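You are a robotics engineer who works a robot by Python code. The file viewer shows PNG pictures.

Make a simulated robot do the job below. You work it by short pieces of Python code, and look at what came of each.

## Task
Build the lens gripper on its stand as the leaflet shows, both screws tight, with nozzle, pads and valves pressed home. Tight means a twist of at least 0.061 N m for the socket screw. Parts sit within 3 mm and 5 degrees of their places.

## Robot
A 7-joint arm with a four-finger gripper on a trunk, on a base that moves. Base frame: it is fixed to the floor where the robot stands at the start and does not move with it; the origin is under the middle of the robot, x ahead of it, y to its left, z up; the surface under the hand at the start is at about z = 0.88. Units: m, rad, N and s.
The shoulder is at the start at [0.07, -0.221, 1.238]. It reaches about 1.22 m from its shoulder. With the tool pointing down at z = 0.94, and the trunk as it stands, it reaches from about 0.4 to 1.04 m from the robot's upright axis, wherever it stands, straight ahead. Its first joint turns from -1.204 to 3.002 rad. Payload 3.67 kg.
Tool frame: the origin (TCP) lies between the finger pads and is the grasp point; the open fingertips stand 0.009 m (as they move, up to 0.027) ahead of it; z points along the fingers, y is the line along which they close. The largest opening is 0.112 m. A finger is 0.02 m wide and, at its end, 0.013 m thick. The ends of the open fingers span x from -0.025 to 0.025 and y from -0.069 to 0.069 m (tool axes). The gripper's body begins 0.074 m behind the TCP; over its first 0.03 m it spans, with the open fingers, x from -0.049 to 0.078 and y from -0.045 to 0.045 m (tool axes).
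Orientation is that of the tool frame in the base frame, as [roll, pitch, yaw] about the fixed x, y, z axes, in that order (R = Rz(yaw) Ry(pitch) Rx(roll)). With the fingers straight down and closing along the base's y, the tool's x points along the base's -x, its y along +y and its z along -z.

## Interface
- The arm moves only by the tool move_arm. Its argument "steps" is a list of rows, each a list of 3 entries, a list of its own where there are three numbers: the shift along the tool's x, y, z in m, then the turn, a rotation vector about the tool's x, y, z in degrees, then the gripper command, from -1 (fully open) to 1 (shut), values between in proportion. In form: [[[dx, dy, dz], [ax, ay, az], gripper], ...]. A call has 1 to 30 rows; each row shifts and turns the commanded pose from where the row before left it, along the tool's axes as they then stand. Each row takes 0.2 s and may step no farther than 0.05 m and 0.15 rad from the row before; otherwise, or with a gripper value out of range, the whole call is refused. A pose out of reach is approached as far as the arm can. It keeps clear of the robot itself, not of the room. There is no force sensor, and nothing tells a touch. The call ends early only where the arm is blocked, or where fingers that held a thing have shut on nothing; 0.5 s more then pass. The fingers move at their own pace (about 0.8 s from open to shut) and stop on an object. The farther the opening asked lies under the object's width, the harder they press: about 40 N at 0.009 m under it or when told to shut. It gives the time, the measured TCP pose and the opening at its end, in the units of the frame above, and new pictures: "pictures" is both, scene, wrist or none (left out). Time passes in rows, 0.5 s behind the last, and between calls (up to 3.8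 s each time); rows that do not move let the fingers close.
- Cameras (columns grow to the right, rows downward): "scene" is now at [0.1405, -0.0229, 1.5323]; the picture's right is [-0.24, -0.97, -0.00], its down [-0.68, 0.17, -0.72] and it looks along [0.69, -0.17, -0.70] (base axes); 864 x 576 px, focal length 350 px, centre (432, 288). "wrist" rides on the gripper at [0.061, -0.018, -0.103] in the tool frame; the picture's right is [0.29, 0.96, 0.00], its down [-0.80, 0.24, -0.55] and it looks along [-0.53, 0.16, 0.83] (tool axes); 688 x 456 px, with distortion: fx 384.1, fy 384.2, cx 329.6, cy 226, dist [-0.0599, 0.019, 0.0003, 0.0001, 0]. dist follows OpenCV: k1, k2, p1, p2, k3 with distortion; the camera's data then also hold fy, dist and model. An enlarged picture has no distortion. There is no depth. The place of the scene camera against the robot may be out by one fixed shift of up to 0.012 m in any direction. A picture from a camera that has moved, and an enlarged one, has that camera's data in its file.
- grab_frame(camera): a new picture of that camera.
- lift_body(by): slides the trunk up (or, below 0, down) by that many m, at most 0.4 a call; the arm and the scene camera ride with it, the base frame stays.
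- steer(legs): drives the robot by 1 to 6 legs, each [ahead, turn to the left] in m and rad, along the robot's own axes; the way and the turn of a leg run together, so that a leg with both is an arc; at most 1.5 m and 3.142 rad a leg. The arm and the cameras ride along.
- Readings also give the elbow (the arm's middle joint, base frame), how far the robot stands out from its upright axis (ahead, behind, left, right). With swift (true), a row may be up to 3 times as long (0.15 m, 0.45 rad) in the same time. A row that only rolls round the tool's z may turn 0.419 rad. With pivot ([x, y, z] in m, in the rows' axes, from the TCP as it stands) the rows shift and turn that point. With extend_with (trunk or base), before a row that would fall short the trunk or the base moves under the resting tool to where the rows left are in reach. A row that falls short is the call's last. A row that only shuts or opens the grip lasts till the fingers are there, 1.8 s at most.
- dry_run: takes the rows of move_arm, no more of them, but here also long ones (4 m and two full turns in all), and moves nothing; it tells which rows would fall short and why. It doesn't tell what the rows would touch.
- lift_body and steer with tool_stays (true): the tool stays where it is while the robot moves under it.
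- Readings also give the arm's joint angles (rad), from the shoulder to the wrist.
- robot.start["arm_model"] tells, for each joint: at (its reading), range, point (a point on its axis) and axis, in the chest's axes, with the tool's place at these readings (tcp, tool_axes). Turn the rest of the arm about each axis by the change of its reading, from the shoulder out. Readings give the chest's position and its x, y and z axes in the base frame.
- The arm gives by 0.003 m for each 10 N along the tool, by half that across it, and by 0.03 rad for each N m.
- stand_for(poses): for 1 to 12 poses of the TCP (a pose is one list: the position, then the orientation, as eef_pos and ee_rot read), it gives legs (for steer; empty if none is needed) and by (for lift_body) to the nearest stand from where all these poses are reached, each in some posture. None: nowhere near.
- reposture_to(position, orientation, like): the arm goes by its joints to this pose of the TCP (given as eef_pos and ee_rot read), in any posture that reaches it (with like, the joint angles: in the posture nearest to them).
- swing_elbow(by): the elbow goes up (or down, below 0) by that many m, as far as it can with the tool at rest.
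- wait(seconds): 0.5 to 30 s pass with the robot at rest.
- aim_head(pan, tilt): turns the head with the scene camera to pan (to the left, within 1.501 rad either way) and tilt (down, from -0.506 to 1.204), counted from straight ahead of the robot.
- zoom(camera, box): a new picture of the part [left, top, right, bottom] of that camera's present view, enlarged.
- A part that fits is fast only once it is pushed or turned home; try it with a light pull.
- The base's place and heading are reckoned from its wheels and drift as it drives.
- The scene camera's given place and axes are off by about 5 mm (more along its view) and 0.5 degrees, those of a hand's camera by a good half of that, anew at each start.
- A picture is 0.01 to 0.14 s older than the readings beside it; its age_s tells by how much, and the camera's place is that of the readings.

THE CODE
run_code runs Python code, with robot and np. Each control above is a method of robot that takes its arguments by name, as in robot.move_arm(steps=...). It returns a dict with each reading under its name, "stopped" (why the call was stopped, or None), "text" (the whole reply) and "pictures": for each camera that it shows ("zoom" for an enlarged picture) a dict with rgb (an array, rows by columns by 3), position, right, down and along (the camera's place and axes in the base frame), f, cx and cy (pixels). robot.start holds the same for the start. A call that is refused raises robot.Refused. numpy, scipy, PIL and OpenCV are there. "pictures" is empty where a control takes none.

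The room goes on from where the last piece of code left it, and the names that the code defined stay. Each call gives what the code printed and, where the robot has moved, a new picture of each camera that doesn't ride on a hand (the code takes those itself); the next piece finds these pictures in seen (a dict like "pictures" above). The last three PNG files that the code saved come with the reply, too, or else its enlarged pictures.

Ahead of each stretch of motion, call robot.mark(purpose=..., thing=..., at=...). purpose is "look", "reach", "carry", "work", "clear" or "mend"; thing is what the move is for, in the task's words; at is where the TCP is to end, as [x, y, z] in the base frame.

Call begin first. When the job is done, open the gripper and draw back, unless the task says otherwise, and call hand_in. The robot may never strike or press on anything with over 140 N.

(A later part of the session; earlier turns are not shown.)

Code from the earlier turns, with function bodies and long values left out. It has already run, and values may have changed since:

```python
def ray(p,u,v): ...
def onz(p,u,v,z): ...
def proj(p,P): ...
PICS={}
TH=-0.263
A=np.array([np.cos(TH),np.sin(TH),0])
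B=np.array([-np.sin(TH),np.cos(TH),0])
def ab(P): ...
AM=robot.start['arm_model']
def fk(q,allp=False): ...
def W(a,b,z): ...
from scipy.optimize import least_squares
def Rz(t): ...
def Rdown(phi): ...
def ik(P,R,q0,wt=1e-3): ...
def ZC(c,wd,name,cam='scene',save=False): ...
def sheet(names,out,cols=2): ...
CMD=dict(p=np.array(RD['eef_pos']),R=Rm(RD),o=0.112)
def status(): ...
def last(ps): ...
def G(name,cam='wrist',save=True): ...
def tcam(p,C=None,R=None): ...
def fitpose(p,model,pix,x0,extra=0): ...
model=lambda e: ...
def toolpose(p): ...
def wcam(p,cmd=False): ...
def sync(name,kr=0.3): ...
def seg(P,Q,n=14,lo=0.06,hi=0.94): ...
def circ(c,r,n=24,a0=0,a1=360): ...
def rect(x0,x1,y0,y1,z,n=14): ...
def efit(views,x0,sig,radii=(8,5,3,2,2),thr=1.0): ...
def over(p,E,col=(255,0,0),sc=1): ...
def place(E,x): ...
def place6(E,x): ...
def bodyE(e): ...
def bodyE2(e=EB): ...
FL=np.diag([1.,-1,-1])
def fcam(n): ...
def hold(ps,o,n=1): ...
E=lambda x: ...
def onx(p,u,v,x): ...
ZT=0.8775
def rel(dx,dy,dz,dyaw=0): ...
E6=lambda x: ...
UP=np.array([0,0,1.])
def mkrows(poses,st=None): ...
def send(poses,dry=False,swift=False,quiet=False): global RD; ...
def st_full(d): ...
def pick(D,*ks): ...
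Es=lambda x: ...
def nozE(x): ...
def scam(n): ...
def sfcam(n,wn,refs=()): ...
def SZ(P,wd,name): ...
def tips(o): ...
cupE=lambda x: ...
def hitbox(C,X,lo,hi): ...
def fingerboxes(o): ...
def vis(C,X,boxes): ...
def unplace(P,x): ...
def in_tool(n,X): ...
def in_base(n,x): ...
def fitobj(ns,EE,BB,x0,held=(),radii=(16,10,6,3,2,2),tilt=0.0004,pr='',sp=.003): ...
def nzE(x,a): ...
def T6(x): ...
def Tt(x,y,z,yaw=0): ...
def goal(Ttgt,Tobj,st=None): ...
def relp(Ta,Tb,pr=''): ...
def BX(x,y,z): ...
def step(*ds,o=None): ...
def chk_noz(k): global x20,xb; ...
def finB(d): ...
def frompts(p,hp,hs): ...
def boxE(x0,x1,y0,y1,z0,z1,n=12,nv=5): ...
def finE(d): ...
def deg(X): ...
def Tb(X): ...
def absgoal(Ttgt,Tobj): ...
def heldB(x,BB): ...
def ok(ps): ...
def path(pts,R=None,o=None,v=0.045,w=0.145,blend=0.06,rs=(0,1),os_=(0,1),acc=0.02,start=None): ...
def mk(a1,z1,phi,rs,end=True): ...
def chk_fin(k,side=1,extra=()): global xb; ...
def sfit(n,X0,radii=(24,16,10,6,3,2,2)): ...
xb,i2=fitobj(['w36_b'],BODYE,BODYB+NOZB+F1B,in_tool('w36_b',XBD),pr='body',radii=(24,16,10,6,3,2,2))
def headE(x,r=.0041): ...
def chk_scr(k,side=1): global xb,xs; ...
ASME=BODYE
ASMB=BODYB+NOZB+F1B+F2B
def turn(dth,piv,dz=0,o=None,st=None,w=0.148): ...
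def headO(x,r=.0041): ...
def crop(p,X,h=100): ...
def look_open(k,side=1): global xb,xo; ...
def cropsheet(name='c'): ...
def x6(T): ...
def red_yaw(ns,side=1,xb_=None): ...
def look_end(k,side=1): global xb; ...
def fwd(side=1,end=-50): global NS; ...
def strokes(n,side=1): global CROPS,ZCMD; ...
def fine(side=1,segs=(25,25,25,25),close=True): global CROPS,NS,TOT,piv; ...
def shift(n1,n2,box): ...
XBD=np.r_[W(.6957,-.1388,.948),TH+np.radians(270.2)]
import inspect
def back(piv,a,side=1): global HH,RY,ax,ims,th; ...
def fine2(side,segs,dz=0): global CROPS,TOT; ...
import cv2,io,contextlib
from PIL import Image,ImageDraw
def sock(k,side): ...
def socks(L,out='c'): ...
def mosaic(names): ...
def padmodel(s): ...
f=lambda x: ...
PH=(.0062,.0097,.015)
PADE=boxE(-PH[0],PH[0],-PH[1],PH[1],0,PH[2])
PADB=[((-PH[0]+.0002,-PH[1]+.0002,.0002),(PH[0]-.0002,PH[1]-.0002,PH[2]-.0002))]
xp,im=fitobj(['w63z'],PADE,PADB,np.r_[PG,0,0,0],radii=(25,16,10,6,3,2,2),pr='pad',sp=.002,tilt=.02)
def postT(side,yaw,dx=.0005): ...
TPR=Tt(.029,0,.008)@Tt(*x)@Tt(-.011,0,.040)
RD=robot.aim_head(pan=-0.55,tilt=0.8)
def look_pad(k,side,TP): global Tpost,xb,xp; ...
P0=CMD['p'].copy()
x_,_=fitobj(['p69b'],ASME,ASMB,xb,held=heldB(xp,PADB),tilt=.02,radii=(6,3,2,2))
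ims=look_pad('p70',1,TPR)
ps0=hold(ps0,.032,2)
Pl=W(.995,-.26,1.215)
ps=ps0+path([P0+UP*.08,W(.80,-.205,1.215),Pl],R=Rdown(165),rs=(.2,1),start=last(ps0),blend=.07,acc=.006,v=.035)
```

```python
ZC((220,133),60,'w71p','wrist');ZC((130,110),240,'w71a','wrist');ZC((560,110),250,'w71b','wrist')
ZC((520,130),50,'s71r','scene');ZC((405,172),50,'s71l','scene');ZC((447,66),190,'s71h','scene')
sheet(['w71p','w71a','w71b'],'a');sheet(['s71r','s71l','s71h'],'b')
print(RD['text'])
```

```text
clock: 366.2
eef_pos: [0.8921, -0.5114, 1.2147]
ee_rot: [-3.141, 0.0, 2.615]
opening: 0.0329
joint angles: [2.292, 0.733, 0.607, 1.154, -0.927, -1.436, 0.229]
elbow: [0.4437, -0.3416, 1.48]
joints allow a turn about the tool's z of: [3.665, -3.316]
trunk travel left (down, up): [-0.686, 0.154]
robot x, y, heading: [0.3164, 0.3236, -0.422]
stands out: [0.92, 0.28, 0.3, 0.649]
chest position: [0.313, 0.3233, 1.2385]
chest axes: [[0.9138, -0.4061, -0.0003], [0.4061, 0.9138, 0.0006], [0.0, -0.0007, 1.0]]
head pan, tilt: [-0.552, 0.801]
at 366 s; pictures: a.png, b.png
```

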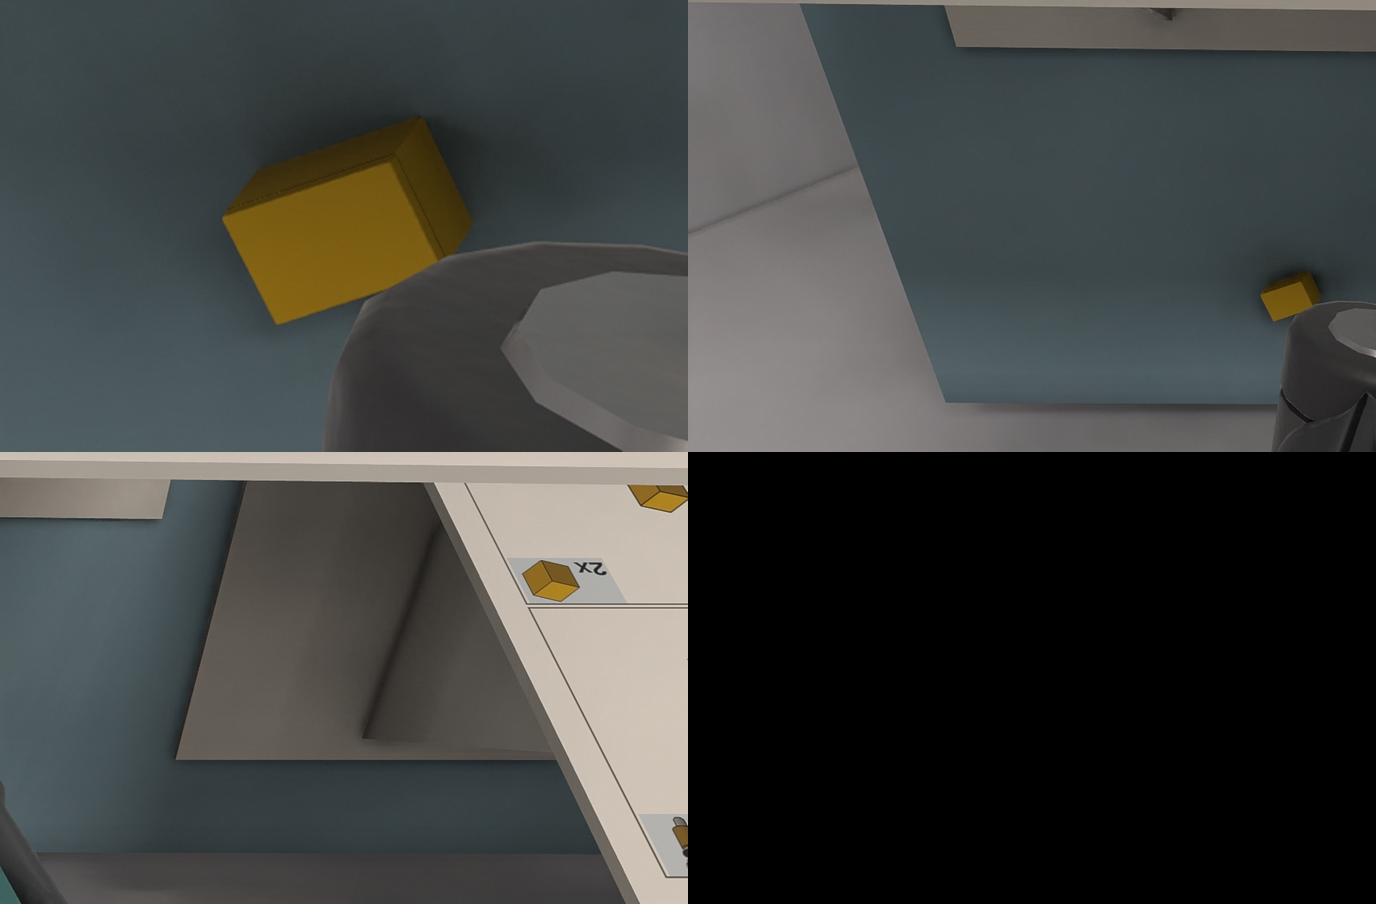

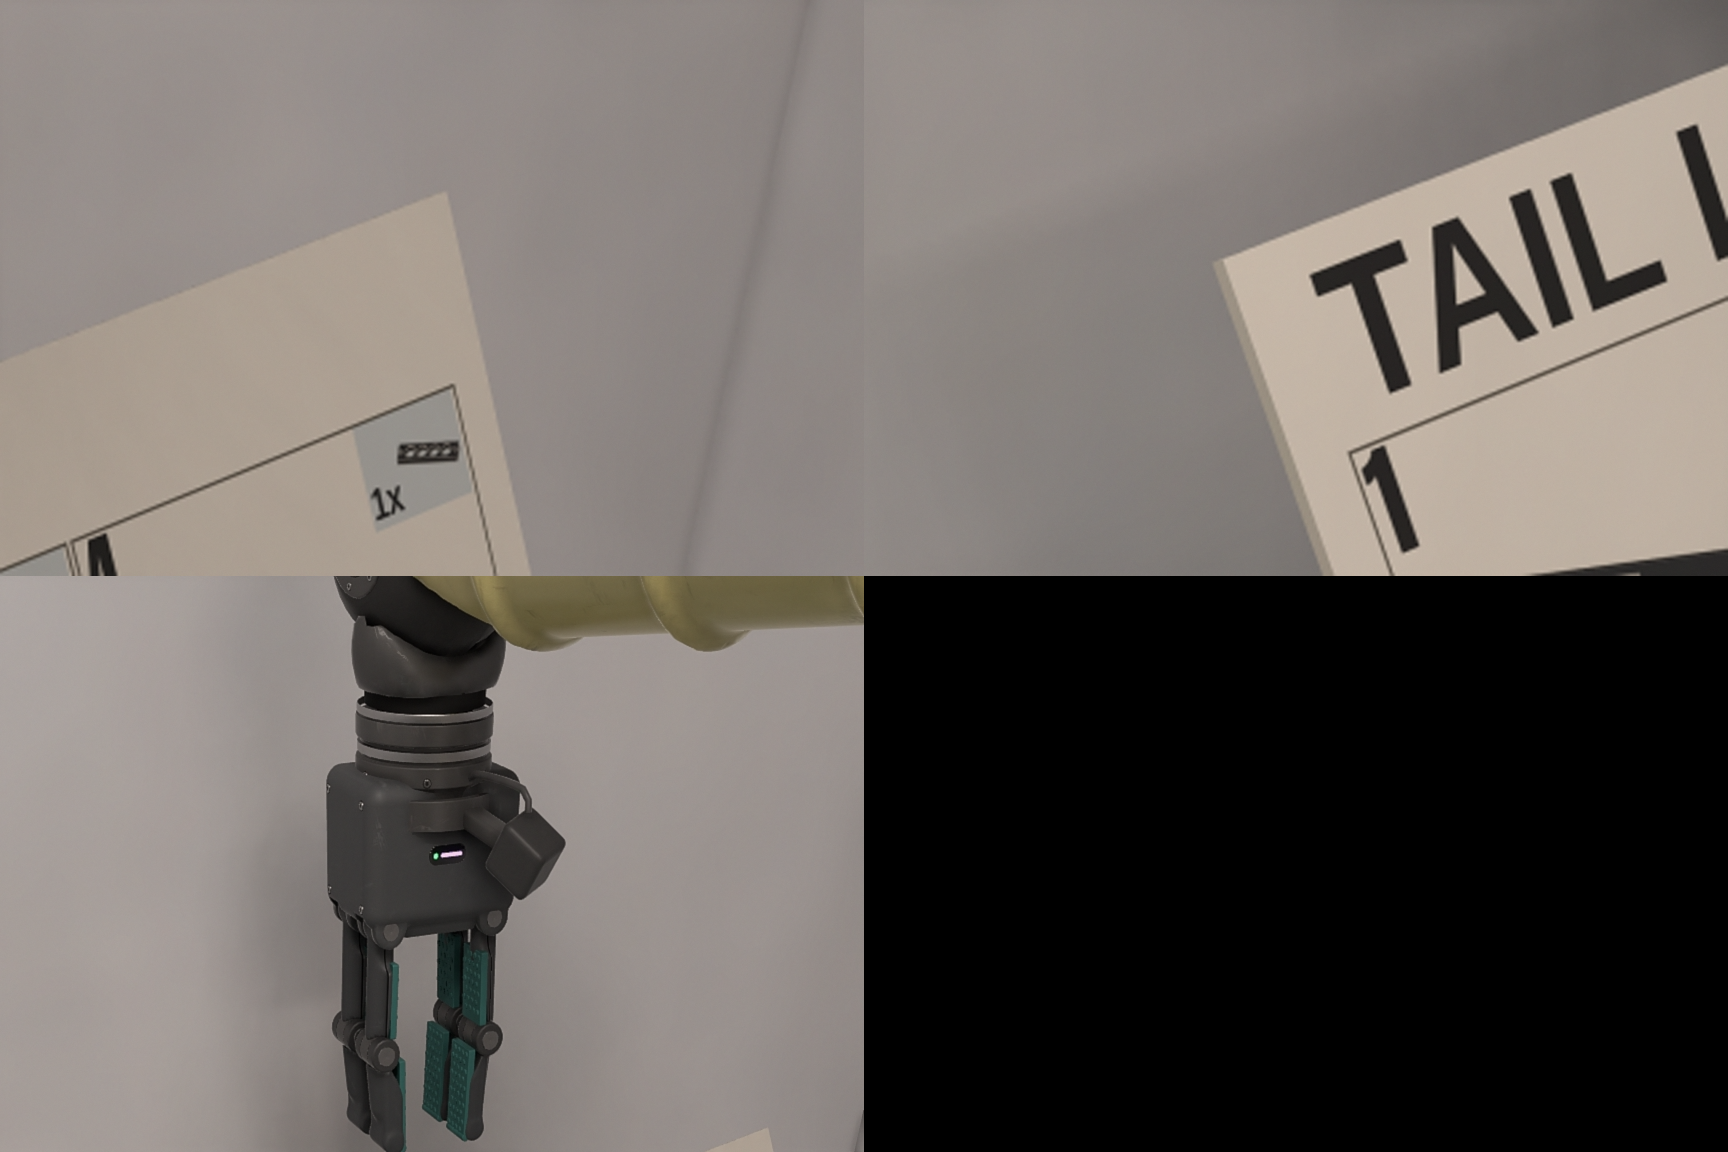

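```python
p=wcam('w71p');pix=[(223,217),(391,160),(277,324),(422,117),(472,225)]
c=onz(p,335,240,ZT+.015);hx,hy,h=PH
mod=np.array([(hx,hy,h),(hx,-hy,h),(-hx,hy,h),(hx,-hy,0),(-hx,-hy,0)])
f=lambda x:(proj(p,mod@Rz(x[2]).T+np.r_[x[:2],ZT])-np.array(pix)).ravel()
s=least_squares(f,[c[0],c[1],TH+np.pi],x_scale=1e-3);XP2=np.r_[s.x[:2],ZT,s.x[2]];print(s.fun.round(1),ab(XP2[:3]),np.degrees(s.x[2]-TH))
p=wcam('w71a')
for n,uv,z in[('corner',(946-688,403),0),('back',(1270-688,405),0),('right',(802-688,6),0),('plate',(957-688,47),.004),('plate',(1370-688,52),.004)]: print(n,ab(onz(p,*uv,ZT+z)))
print('floor line',ab(onz(p,0,233,0)),ab(onz(p,168,167,0)))
p=wcam('w71b')
for n,uv,z in[('back',(100,852-452),0),('back',(590,854-452),0),('plate',(162,519-452),.004),('plate1',(177,759-452),.004)]: print(n,ab(onz(p,*uv,ZT+z)))
# leaflet top edge: plane through the wrist camera, cut with scene rays
o,d1=ray(p,10,460-452);_,d2=ray(p,680,467-452);n=np.cross(d1,d2)
for nm,uv in[('s71r',(446,191)),('s71l',(1223-864,260))]:
    o2,d=ray(scam(nm),*uv);print(nm,ab(o2+d*((o-o2)@n)/(d@n)))
print(ab(o))
# room corner: vertical line seen by both cameras
o1,d1=ray(scam('s71r'),750,270);o2,d2=ray(wcam('w71a'),80,202);t=np.linalg.solve(np.c_[d1[:2],-d2[:2]],(o2-o1)[:2]);print('room corner',ab(o1+t[0]*d1),ab(o2+t[1]*d2))
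print(ab(np.r_[RD['base'][:2],0]) if 'base' in RD else list(RD))
```

```text
[-1.3 -0.4 -0.5  2.7 -1.   1.   1.2 -1.5  1.5 -1.9] [ 1.0872 -0.3916  0.8775] 198.94103880158173
corner [ 1.1471 -0.5635  0.8775]
back [ 1.1437 -0.4107  0.8775]
right [ 0.9805 -0.5662  0.8775]
plate [ 0.9926 -0.509   0.8815]
plate [ 0.9897 -0.3494  0.8815]
floor line [ 1.3509 -1.4062  0.    ] [ 1.2625 -1.1617 -0.    ]
back [ 1.1345 -0.0782  0.8775]
back [1.1285 0.1627 0.8775]
plate [ 0.9849 -0.0897  0.8815]
plate1 [ 1.0848 -0.0556  0.8815]
s71r [ 0.9488 -0.5099  1.1398]
s71l [ 0.9402 -0.0845  1.144 ]
[ 0.9275 -0.2666  1.3209]
room corner [ 1.1973 -0.9898  0.9306] [ 1.1973 -0.9898  0.3855]
['stopped', 'text', 'clock', 'eef_pos', 'ee_rot', 'opening', 'joint angles', 'elbow', "joints allow a turn about the tool's z of", 'trunk travel left (down, up)', 'robot x, y, heading', 'stands out', 'chest position', 'chest axes', 'head pan, tilt', 'pictures']
at 366 s; pictures: none, as the robot has not moved
```

```python
p=scam('sL0')
im=PICS['sL0']['rgb'][120:280,240:480];Image.fromarray(cv2.resize((255*(im/255.)**.7).astype(np.uint8),None,fx=4,fy=4,interpolation=cv2.INTER_CUBIC)).save('a.png')
p1=scam('sL1');print('table back',ab(onz(p1,1355-864,177,ZT)),ab(onz(p1,1720-864,304,ZT)))
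p3=scam('sL3');print('table back',ab(onz(p3,1720-864,886-576,ZT)))
ZC((590,350),130,'flo','scene')
sheet(['flo','s4_hand','s3_gap','s4_right'],'b')
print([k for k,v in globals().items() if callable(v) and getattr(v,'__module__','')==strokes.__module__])
```

```text
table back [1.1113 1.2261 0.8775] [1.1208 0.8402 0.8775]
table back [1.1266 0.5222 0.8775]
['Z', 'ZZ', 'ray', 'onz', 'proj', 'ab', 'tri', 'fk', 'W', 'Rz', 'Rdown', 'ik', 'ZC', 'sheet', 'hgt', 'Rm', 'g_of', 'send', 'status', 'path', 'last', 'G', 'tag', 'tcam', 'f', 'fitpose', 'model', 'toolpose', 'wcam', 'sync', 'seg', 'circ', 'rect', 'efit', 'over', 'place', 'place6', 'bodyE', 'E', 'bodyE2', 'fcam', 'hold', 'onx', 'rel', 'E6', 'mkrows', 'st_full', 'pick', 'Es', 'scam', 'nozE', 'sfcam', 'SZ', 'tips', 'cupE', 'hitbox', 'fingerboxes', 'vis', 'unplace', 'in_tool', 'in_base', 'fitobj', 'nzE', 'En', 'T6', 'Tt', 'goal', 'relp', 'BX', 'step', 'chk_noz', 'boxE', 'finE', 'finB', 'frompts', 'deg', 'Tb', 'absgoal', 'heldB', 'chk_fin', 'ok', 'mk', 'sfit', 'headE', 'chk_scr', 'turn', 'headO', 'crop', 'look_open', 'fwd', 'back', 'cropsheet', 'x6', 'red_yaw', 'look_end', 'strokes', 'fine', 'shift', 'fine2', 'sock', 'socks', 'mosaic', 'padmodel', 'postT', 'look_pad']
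at 366 s; pictures: a.png, b.png
```

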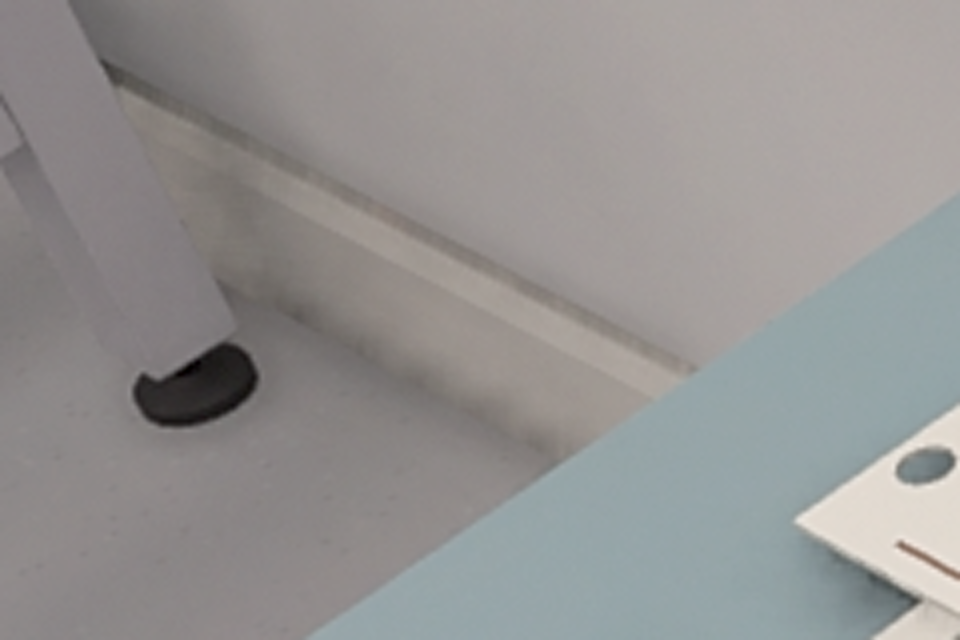

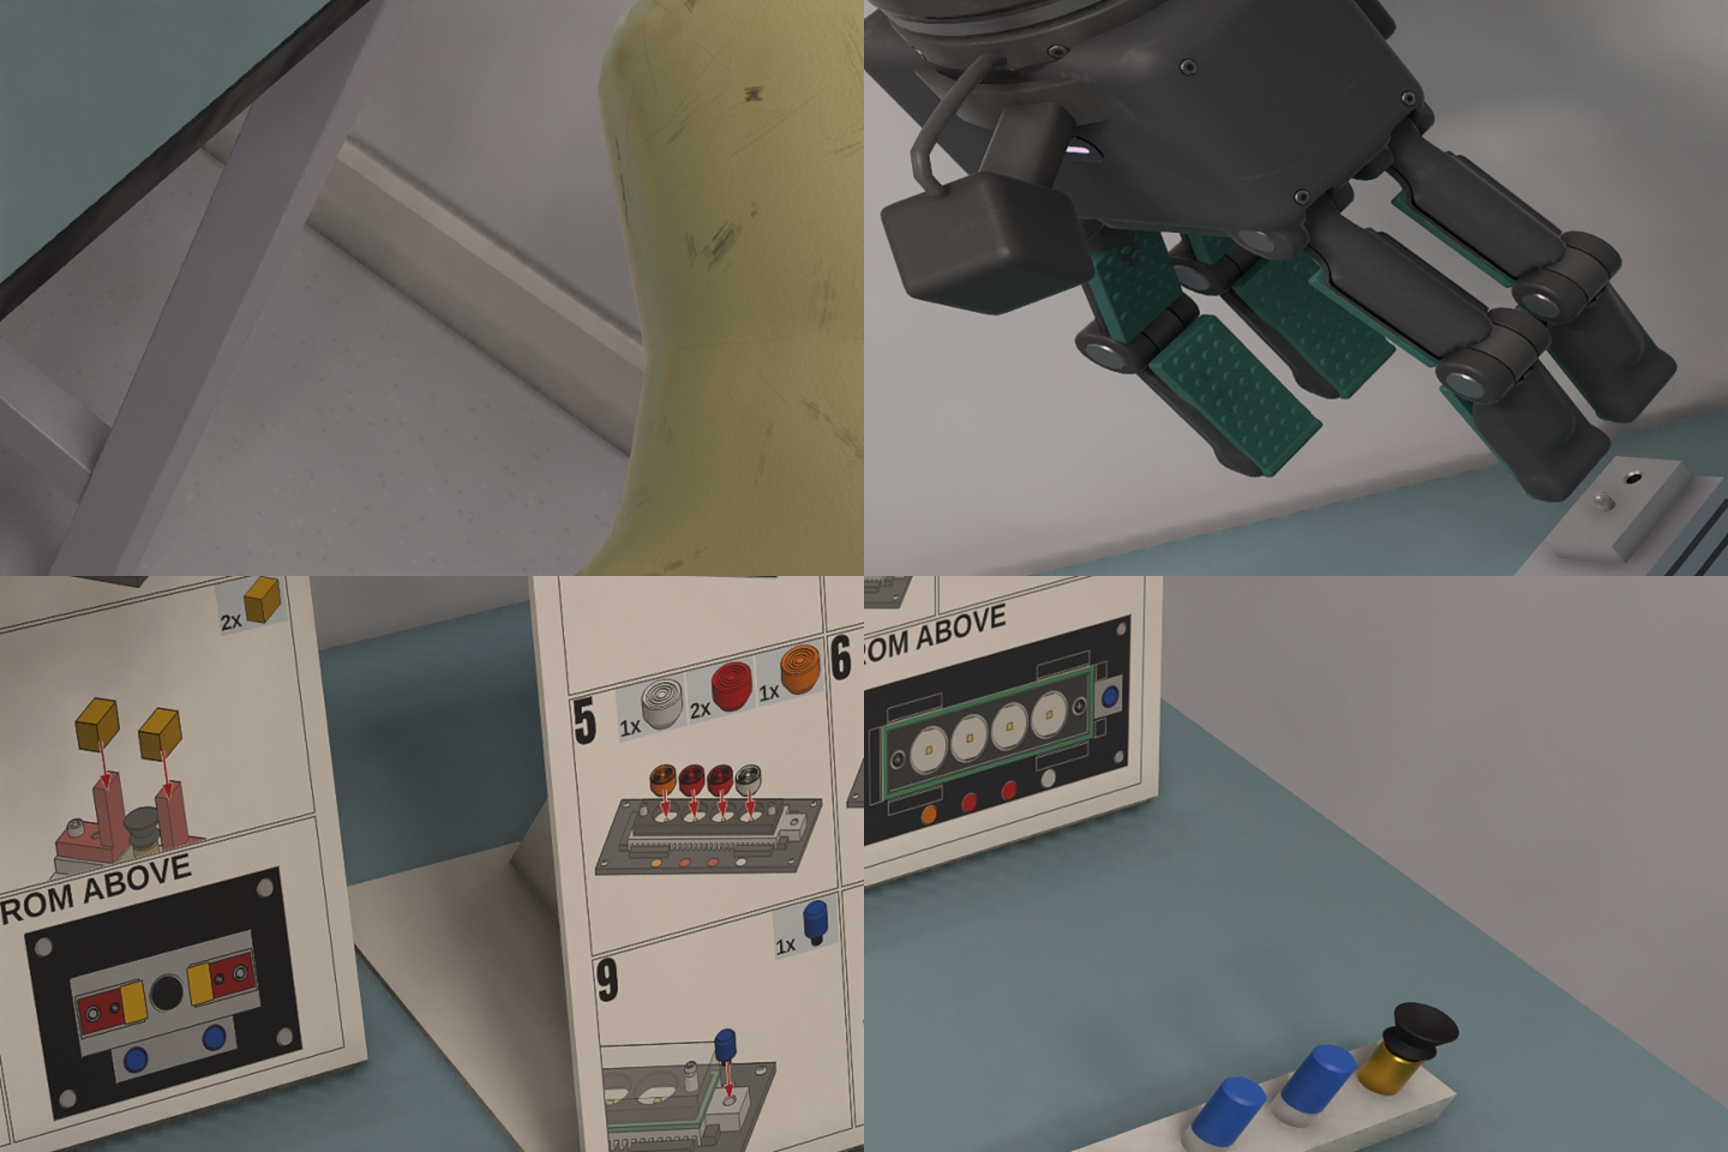

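```python
p=scam('sL0');q=lambda u,v:(240+u/4,120+v/4)
P1=onz(p,*q(300,325),0);P2=onz(p,*q(545,458),0);print('skirt',ab(P1),ab(P2))
for zz in(.08,.1): print(zz,ab(onz(p,*q(500,315),zz)),ab(onz(p,*q(500,280),zz)))
p=scam('flo');print('right skirt',ab(onz(p,310,226,0)),ab(onz(p,625,455,0)))
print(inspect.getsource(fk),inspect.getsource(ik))
p=scam('sNow');rd=p['rd'];Wp=np.array(rd['eef_pos'])+UP*.2215;El=np.array(rd['elbow'])
im=p['rgb'].copy()
for t,r in[(0,.05),(.05,.04),(.1,.04),(.15,.04),(.2,.04),(.3,.04)]:
    X=Wp+(El-Wp)/np.linalg.norm(El-Wp)*t;uv=proj(p,X);d=(X-p['position'])@p['along'];cv2.circle(im,tuple(uv.round().astype(int)),int(350*r/d),(255,0,0),1)
Image.fromarray(cv2.resize(im[0:330,380:700],None,fx=3,fy=3)).save('a.png')
```

```text
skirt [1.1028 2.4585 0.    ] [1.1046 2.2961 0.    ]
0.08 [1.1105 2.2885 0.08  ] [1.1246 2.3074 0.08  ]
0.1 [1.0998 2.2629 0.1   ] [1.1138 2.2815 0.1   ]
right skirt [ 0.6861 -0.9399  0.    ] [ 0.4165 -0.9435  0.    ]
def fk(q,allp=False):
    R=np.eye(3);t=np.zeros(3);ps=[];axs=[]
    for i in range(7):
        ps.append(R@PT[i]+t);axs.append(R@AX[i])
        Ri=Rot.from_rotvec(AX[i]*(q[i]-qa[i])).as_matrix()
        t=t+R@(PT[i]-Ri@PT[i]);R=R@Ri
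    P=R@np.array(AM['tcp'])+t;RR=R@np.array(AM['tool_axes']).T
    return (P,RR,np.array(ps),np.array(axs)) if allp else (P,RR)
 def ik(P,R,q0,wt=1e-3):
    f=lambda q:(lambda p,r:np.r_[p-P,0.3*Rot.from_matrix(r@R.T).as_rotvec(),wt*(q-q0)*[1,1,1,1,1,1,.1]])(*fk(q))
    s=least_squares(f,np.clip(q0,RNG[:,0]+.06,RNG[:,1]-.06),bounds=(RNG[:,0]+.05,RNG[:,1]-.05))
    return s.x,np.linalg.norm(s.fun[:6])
at 366 s; pictures: a.png
```

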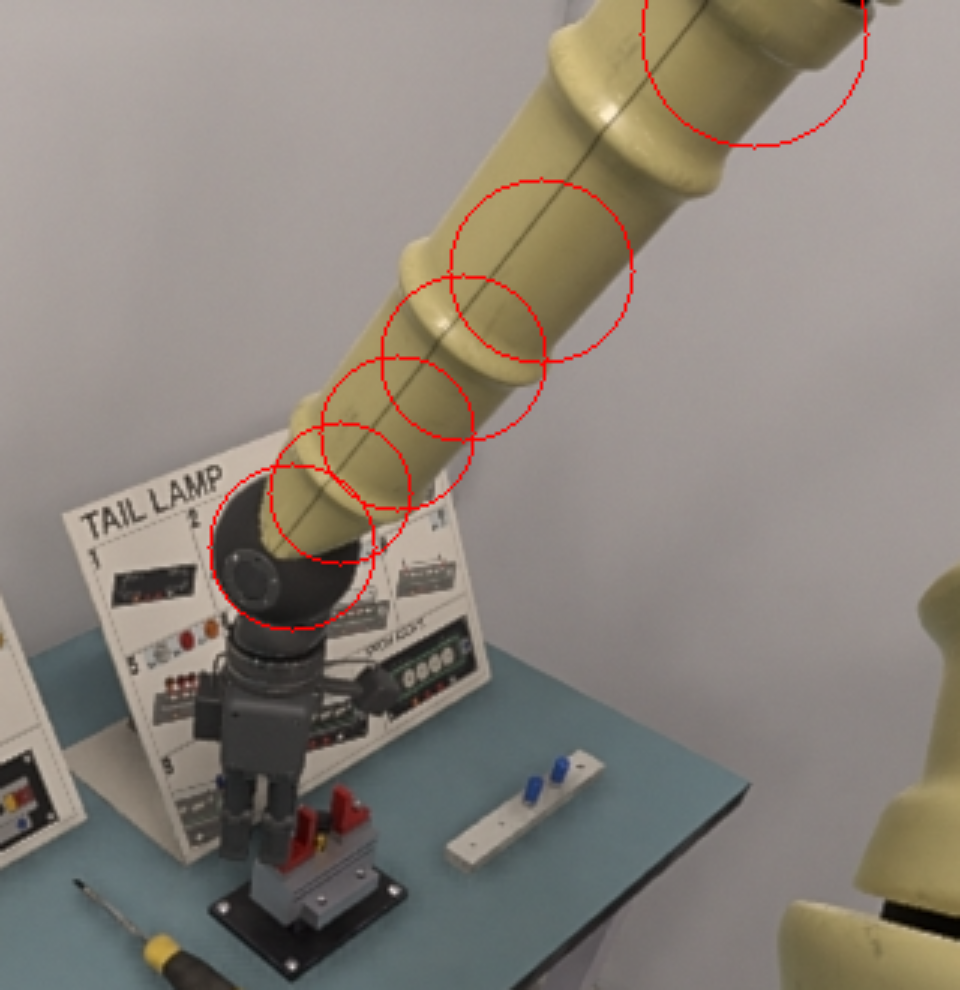

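```python
PT=np.array(AM['point'])
def chestT(x,y,h,z): return Rz(h),np.array([x,y,z])
def linedist(Wp,El):
    w=ab(Wp)[[0,2]];e=ab(El)[[0,2]];c=np.array([.949,1.141]);d=(e-w)/np.linalg.norm(e-w);v=c-w;return d[0]*v[1]-d[1]*v[0]
x,y,h=RD['robot x, y, heading'];q0=np.array(RD['joint angles'])
legs=[[0,-.85],[.135,0],[0,.83]]
hand=Rz(-h)@(np.array(RD['eef_pos'])-[x,y,0]);p=scam(G('_s','scene',False));im=p['rgb'].copy()
for L_,t in legs:
    for i in range(10):
        x+=L_/10*np.cos(h+t/20);y+=L_/10*np.sin(h+t/20);h+=t/10;H_=Rz(h)@hand+[x,y,.15]
        for dz in(-.03,.27): cv2.circle(im,tuple(np.clip(proj(p,H_+UP*dz),-999,1999).round().astype(int)),4,(255,0,0),-1)
    print(ab(np.array([x,y,0])),np.degrees(h-TH),'hand',ab(H_),proj(p,H_))
Image.fromarray(im).save('a.png')
Rp=Rdown(198.9);Pp=XP2[:3]-Rp@FL@np.array([.0155,0,-.0315]);print(ab(Pp))
for lift in(0,.1,.15):
    Rc,Pc=chestT(x,y,h,1.2385+lift);q=q0.copy()
    for z in np.linspace(.4,0,9): q,e=ik(Rc.T@(Pp+UP*z-Pc),Rc.T@Rp,q)
    pts=fk(q,True)[2]@Rc.T+Pc;print(lift,q.round(2),round(e,4),'elbow',ab(pts[3]),'wrist',ab(pts[5]),'axis to leaflet top',linedist(pts[5],pts[3]))
```

```text
[0.2214 0.3947 0.    ] -57.81144152870006 hand [ 0.2382 -0.6194  1.3647] [992.0661  94.2885]
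[0.2933 0.2805 0.    ] -57.81144152870006 hand [ 0.3102 -0.7336  1.3647] [931.0789  68.6744]
[0.2933 0.2805 0.    ] -10.255944532841745 hand [ 1.053  -0.3915  1.3647] [471.6843  24.2424]
[ 1.1019 -0.3866  0.909 ]
0 [ 1.87  0.67  0.62  1.06 -0.93 -1.08 -0.4 ] 0.0 elbow [ 0.6705 -0.3254  1.3354] wrist [ 1.1018 -0.3866  1.1305] axis to leaflet top 0.05610239963962426
0.1 [ 1.72  0.64  0.64  0.98 -0.91 -0.99 -0.43] 0.0 elbow [ 0.693  -0.3146  1.3743] wrist [ 1.1018 -0.3866  1.1305] axis to leaflet top 0.06925853813909688
0.15 [ 1.64  0.62  0.65  0.91 -0.89 -0.96 -0.46] 0.0 elbow [ 0.7037 -0.3052  1.3886] wrist [ 1.1018 -0.3866  1.1305] axis to leaflet top 0.07430674230949395
at 366 s; pictures: a.png
```

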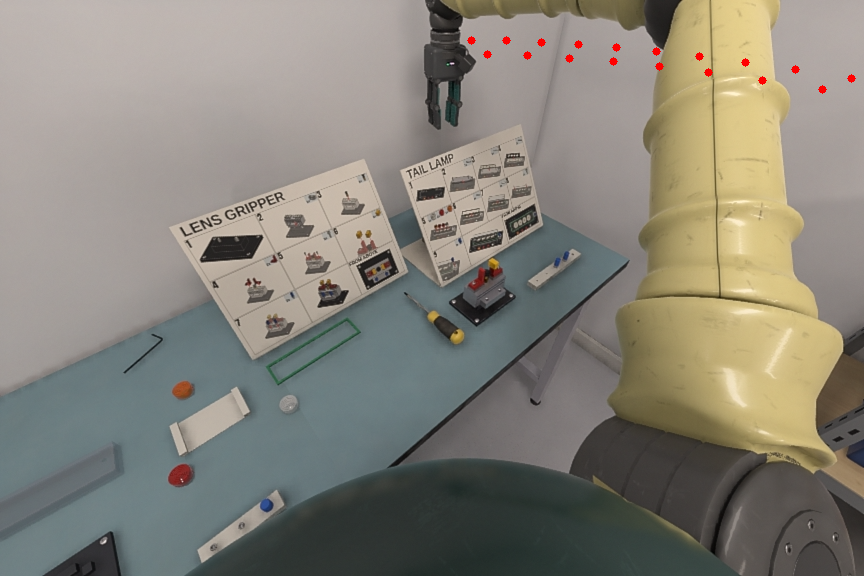

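```python
robot.mark(purpose='look',thing='room to the right of the robot',at=list(map(float,CMD['p'])))
RD=robot.aim_head(pan=-1.0,tilt=0.6)
p=scam(G('sR','scene',False));im=p['rgb'].copy()
x,y,h=RD['robot x, y, heading']
for L_,t in legs:
    for i in range(10):
        x+=L_/10*np.cos(h+t/20);y+=L_/10*np.sin(h+t/20);h+=t/10;H_=Rz(h)@hand+[x,y,.15]
        cv2.circle(im,tuple(np.clip(proj(p,H_-UP*.03),-999,1999).round().astype(int)),4,(255,0,0),-1)
Image.fromarray(im).save('a.png')
```

```text
at 368 s; pictures: scene, a.png
```

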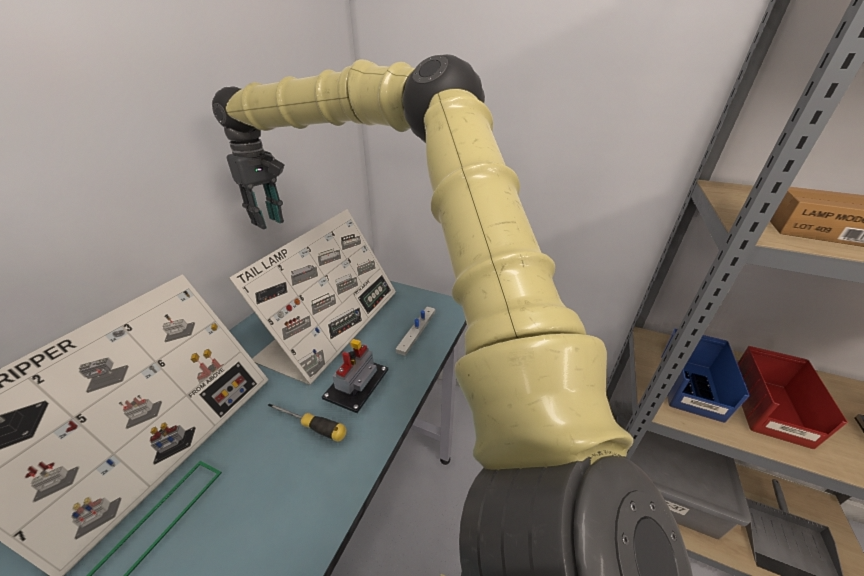

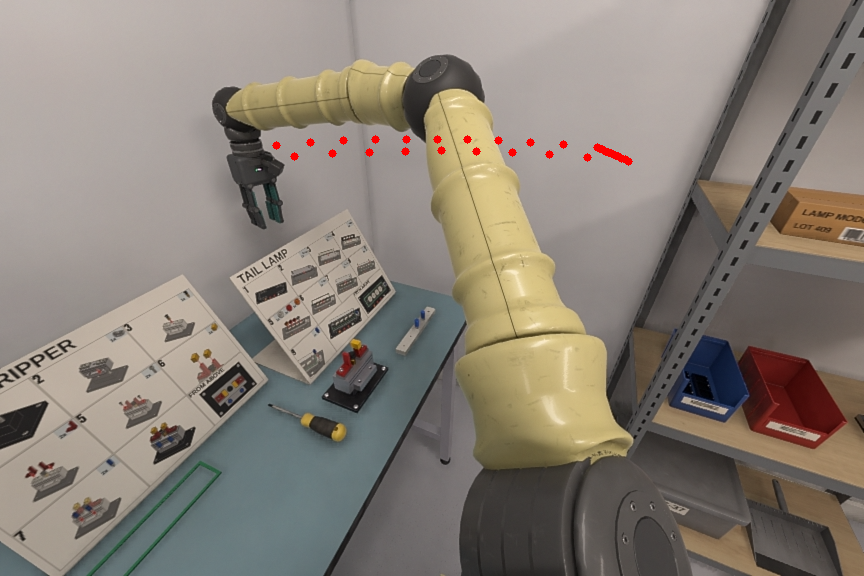

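```python
p=scam('sR')
def onplane(p,u,v,i,val):
    o,d=ray(p,u,v);n=(A,B)[i];return o+d*(val-o@n)/(d@n)
for bb_ in(-.93,-.85):
    R1=onplane(p,697,183,1,bb_);F1=onplane(p,727,245,0,ab(R1)[0]);F2=onz(p,864,262,R1[2]);print(ab(R1),ab(F1),ab(F2))
cor=ab(F1)[:2]
def sweep(legs):
    x,y,h=RD['robot x, y, heading'];el=Rz(-h)@(np.array(RD['elbow'])-[x,y,0]);m=9
    for L_,t in legs:
        for i in range(20):
            x+=L_/20*np.cos(h+t/40);y+=L_/20*np.sin(h+t/40);h+=t/20
            for s in np.linspace(0,1,11):
                X=ab(Rz(h)@(el+s*(hand-el))+[x,y,0]);m=min(m,np.hypot(max(0,X[0]-cor[0]),max(0,X[1]-cor[1])))
    print(legs,'axis to shelf',round(m,3),ab(np.array([x,y,0])),round(np.degrees(h-TH),1),'hand',X)
    return x,y,h
sweep(legs);sweep([[0,-.75],[.12,0],[0,.73]]);sweep([[-.06,-.7],[.16,0],[0,.68]]);sweep([[-.12,-.68],[.2,0],[.02,.66]]);sweep([[-.15,-.62],[.24,0],[.0,.6]])
```

```text
[ 0.0211 -0.93    1.2247] [ 0.0211 -0.5243  1.216 ] [-0.1866 -0.5297  1.2247]
[ 0.0398 -0.85    1.2453] [ 0.0398 -0.4707  1.2373] [-0.1544 -0.4757  1.2453]
[[0, -0.85], [0.135, 0], [0, 0.83]] axis to shelf 0.068 [0.2933 0.2805 0.    ] -10.3 hand [ 1.053  -0.3915  1.2147]
[[0, -0.75], [0.12, 0], [0, 0.73]] axis to shelf 0.125 [0.2951 0.3001 0.    ] -10.3 hand [ 1.0548 -0.3719  1.2147]
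[[-0.06, -0.7], [0.16, 0], [0, 0.68]] axis to shelf 0.132 [0.2746 0.3022 0.    ] -10.3 hand [ 1.0343 -0.3697  1.2147]
[[-0.12, -0.68], [0.2, 0], [0.02, 0.66]] axis to shelf 0.123 [0.2688 0.2927 0.    ] -10.3 hand [ 1.0285 -0.3793  1.2147]
[[-0.15, -0.62], [0.24, 0], [0.0, 0.6]] axis to shelf 0.145 [0.2605 0.2928 0.    ] -10.3 hand [ 1.0202 -0.3791  1.2147]
at 368 s; pictures: none, as the robot has not moved
```

```python
robot.mark(purpose='reach',thing='second yellow pad',at=list(map(float,Pp)))
RD=robot.lift_body(by=0.145);print(RD['stopped'],RD['elbow'])
RD=robot.swing_elbow(by=0.085);print(RD['text'])
x,y,h=RD['robot x, y, heading'];hand=Rz(-h)@(np.array(RD['eef_pos'])-[x,y,0]);q0=np.array(RD['joint angles'])
for lg in(legs,[[0,-.9],[.145,0],[0,.88]]):
    x,y,h=sweep(lg);Rc,Pc=chestT(x,y,h,RD['chest position'][2]);q=q0.copy()
    for z in np.linspace(.4,0,9): q,e=ik(Rc.T@(Pp+UP*z-Pc),Rc.T@Rp,q)
    pts=fk(q,True)[2]@Rc.T+Pc;print(q.round(2),round(e,4),'elbow',ab(pts[3]),'axis to leaflet top',linedist(pts[5],pts[3]))
```

```text
None [0.4453, -0.341, 1.6247]
clock: 371.3
eef_pos: [0.894, -0.5112, 1.3601]
ee_rot: [-3.141, 0.001, 2.615]
opening: 0.0329
joint angles: [2.409, 0.456, 0.059, 1.155, -0.398, -1.237, -0.03]
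elbow: [0.5081, -0.2532, 1.7067]
trunk travel left (down, up): [-0.831, 0.009]
robot x, y, heading: [0.3164, 0.3236, -0.422]
stands out: [0.922, 0.28, 0.3, 0.576]
chest position: [0.3145, 0.3233, 1.383]
chest axes: [[0.9137, -0.4063, -0.0004], [0.4063, 0.9137, -0.0002], [0.0005, 0.0, 1.0]]
head pan, tilt: [-1.0, 0.602]
[[0, -0.85], [0.135, 0], [0, 0.83]] axis to shelf 0.128 [0.2933 0.2805 0.    ] -10.3 hand [ 1.0548 -0.3908  1.3601]
[ 1.74  0.44  0.18  0.92 -0.34 -0.84 -0.68] 0.0 elbow [ 0.75   -0.2448  1.4269] axis to leaflet top 0.09041979901425219
[[0, -0.9], [0.145, 0], [0, 0.88]] axis to shelf 0.09 [0.2924 0.2683 0.    ] -10.3 hand [ 1.0539 -0.403   1.3601]
[ 1.75  0.43  0.18  0.95 -0.35 -0.82 -0.66] 0.0 elbow [ 0.7511 -0.2532  1.4321] axis to leaflet top 0.09168248811901687
at 371 s; pictures: scene
```

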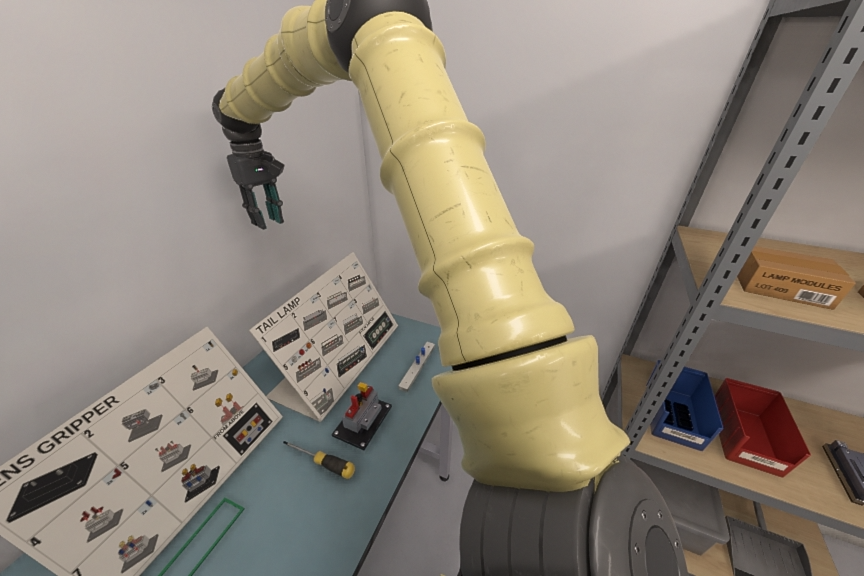

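```python
G('sR2','scene',False)
def tri2(p1,u1,p2,u2):
    o1,d1=ray(p1,*u1);o2,d2=ray(p2,*u2);t=np.linalg.lstsq(np.c_[d1,-d2],o2-o1,rcond=None)[0];return (o1+t[0]*d1+o2+t[1]*d2)/2
c1=ab(tri2(scam('sR'),(697,183),scam('sR2'),(679,228)));c2=ab(tri2(scam('sR'),(752,247),scam('sR2'),(720,305)));print(c1,c2)
assert c2[1]<-.44 and c2[0]<.06
RD=robot.steer(legs=legs);print(RD['text'])
G('w72',save=False);sync('w72');status()
c=proj(wcam('w72'),XP2[:3]+UP*.008);ZC(c,80,'w72p','wrist');SZ(XBD[:3],90,'s72');sheet(['w72','w72p','s72'],'a')
```

```text
[ 0.0063 -0.982   1.2112] [-0.0266 -0.5387  1.2146]
clock: 377.1
eef_pos: [0.9122, -0.6515, 1.3601]
ee_rot: [-3.14, 0.002, 2.59]
opening: 0.0329
joint angles: [2.409, 0.454, 0.058, 1.157, -0.398, -1.237, -0.028]
elbow: [0.5317, -0.3849, 1.7051]
trunk travel left (down, up): [-0.831, 0.009]
robot x, y, heading: [0.3545, 0.1938, -0.439]
stands out: [0.921, 0.28, 0.3, 0.577]
chest position: [0.3527, 0.196, 1.3828]
chest axes: [[0.9038, -0.428, 0.0001], [0.428, 0.9038, 0.0013], [-0.0007, -0.0011, 1.0]]
head pan, tilt: [-1.0, 0.602]
t 377.1 ab [ 1.0502 -0.3919  1.3601] err mm [-0.3  0.5  0.2] deg [-0.08 -0.06 -1.09] open 0.0329 
  q [2.409, 0.454, 0.058, 1.157, -0.398, -1.237, -0.028] chest z 1.3828
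at 377 s; pictures: scene, a.png
```

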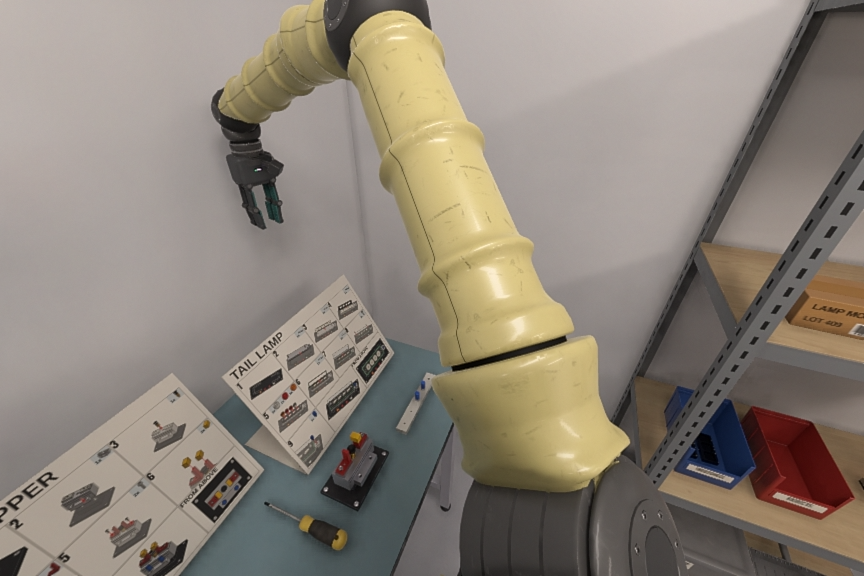

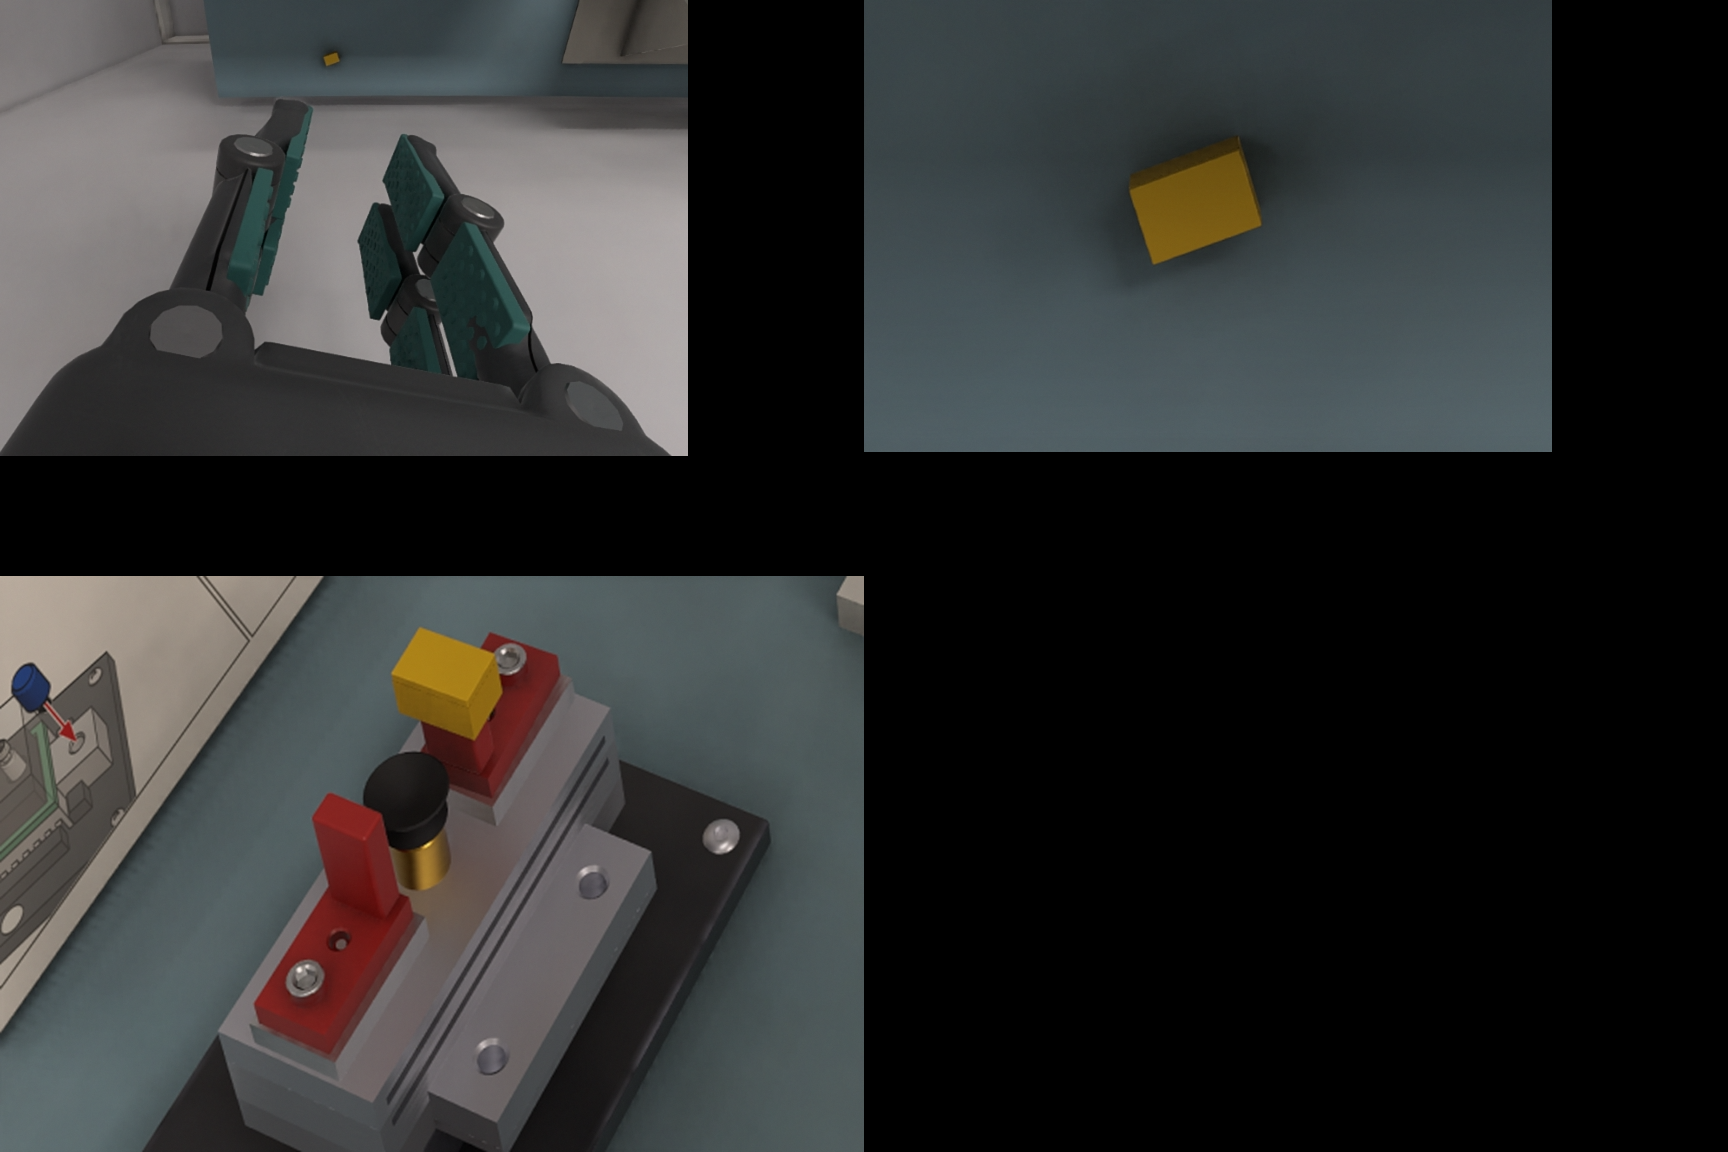

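```python
sync('w72',1.0)
xp,im=fitobj(['w72p'],PADE,PADB,in_tool('w72p',XP2),radii=(40,25,16,10,6,3,2,2),pr='pad',sp=.002)
p=wcam('w72p');c=onz(p,1197-864,207,ZT+.015);print(ab(c))
XP2=np.r_[c[:2],ZT,in_base('w72p',xp)[3]]
ZC((185,45),70,'w72w','wrist');p=wcam('w72');print('back edge',ab(onz(p,330,97,ZT)))
w=PICS['w72w']['rgb'];sheet(im+[(255*(w/255.)**.6).astype(np.uint8)],'a')
```

```text
pad tool mm [ -30.83   -8.38 -482.89] deg [35.34 -0.1  -0.11] (85, 0.01) | table [ 1.0831 -0.3942  0.877 ] 198.85
[ 1.083  -0.3939  0.8925]
back edge [ 1.1399 -0.3961  0.8775]
at 377 s; pictures: a.png
```

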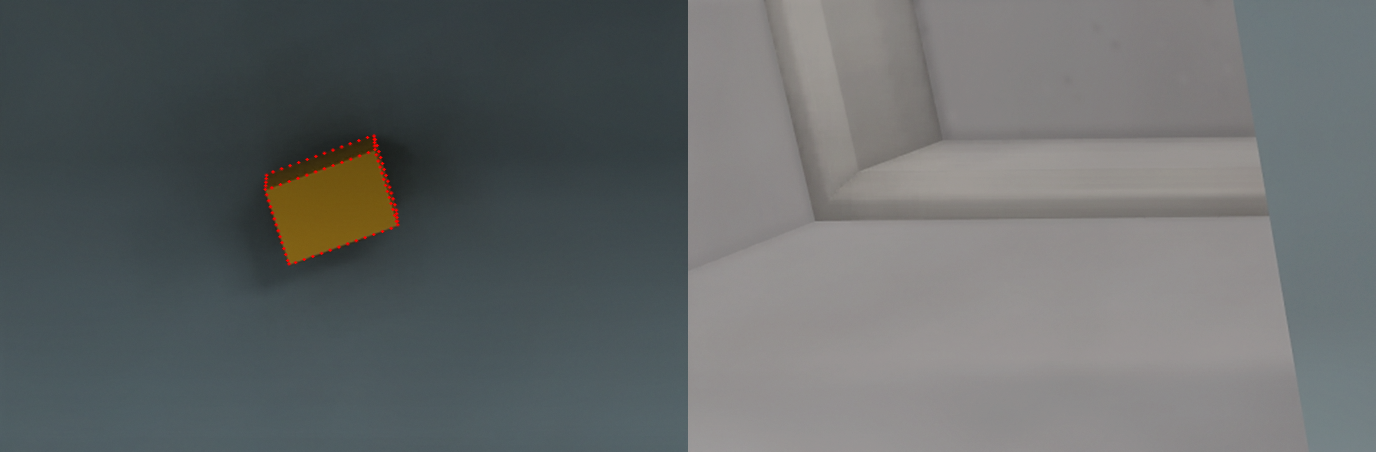

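```python
p=wcam('w72w');w1=ab(onz(p,1250-688,137,0));w2=ab(onz(p,1265-688,216,.08));print(w1,w2)
wall=w2[0]+.019*(w2[1]+.39);print('wall at the pad',wall)
PG=np.array([.0150,.00015,-.0315]);Rp=Rdown(198.85);Pp=XP2[:3]-Rp@FL@PG;print(ab(Pp),'room to wall',wall-ab(Pp)[0]-.056)
assert wall-ab(Pp)[0]-.056>.012
ps=path([Pp+UP*.08-A*.008],R=Rp,rs=(0,.7),acc=.004,v=.03);print(len(ps),ok(ps))
send(ps)
El=np.array(RD['elbow']);print('elbow',ab(El),'axis to leaflet top',linedist(np.array(RD['eef_pos'])+UP*.2215,El))
G('w73',save=False);c=proj(wcam('w73'),XP2[:3]+UP*.008);ZC(c,120,'w73p','wrist');SZ(W(1.0,-.38,1.18),200,'s73')
xp,im=fitobj(['w73p'],PADE,PADB,in_tool('w73p',XP2),radii=(40,25,16,10,6,3,2,2),pr='pad',sp=.002)
sheet(['w73']+im+['s73'],'a')
```

```text
[ 1.1582 -0.8251  0.    ] [ 1.174  -0.8008  0.08  ]
wall at the pad 1.1662150108245355
[ 1.0971 -0.389   0.909 ] room to wall 0.01311188175748406
25 every row is in reach
t 383.0 ab [ 1.0905 -0.3878  0.9895] err mm [1.4 1.1 0.5] deg [-0.03 -0.01  0.03] open 0.0329 
  q [1.883, 0.513, 0.255, 1.045, -0.52, -0.888, -0.581] chest z 1.3825
elbow [ 0.7127 -0.2725  1.4904] axis to leaflet top 0.14043411455876345
pad tool mm [   9.06    2.29 -111.28] deg [ 0.18 -0.05 -0.02] (81, 0.25) | table [ 1.0828 -0.3929  0.878 ] 199.07
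at 383 s; pictures: scene, a.png
```

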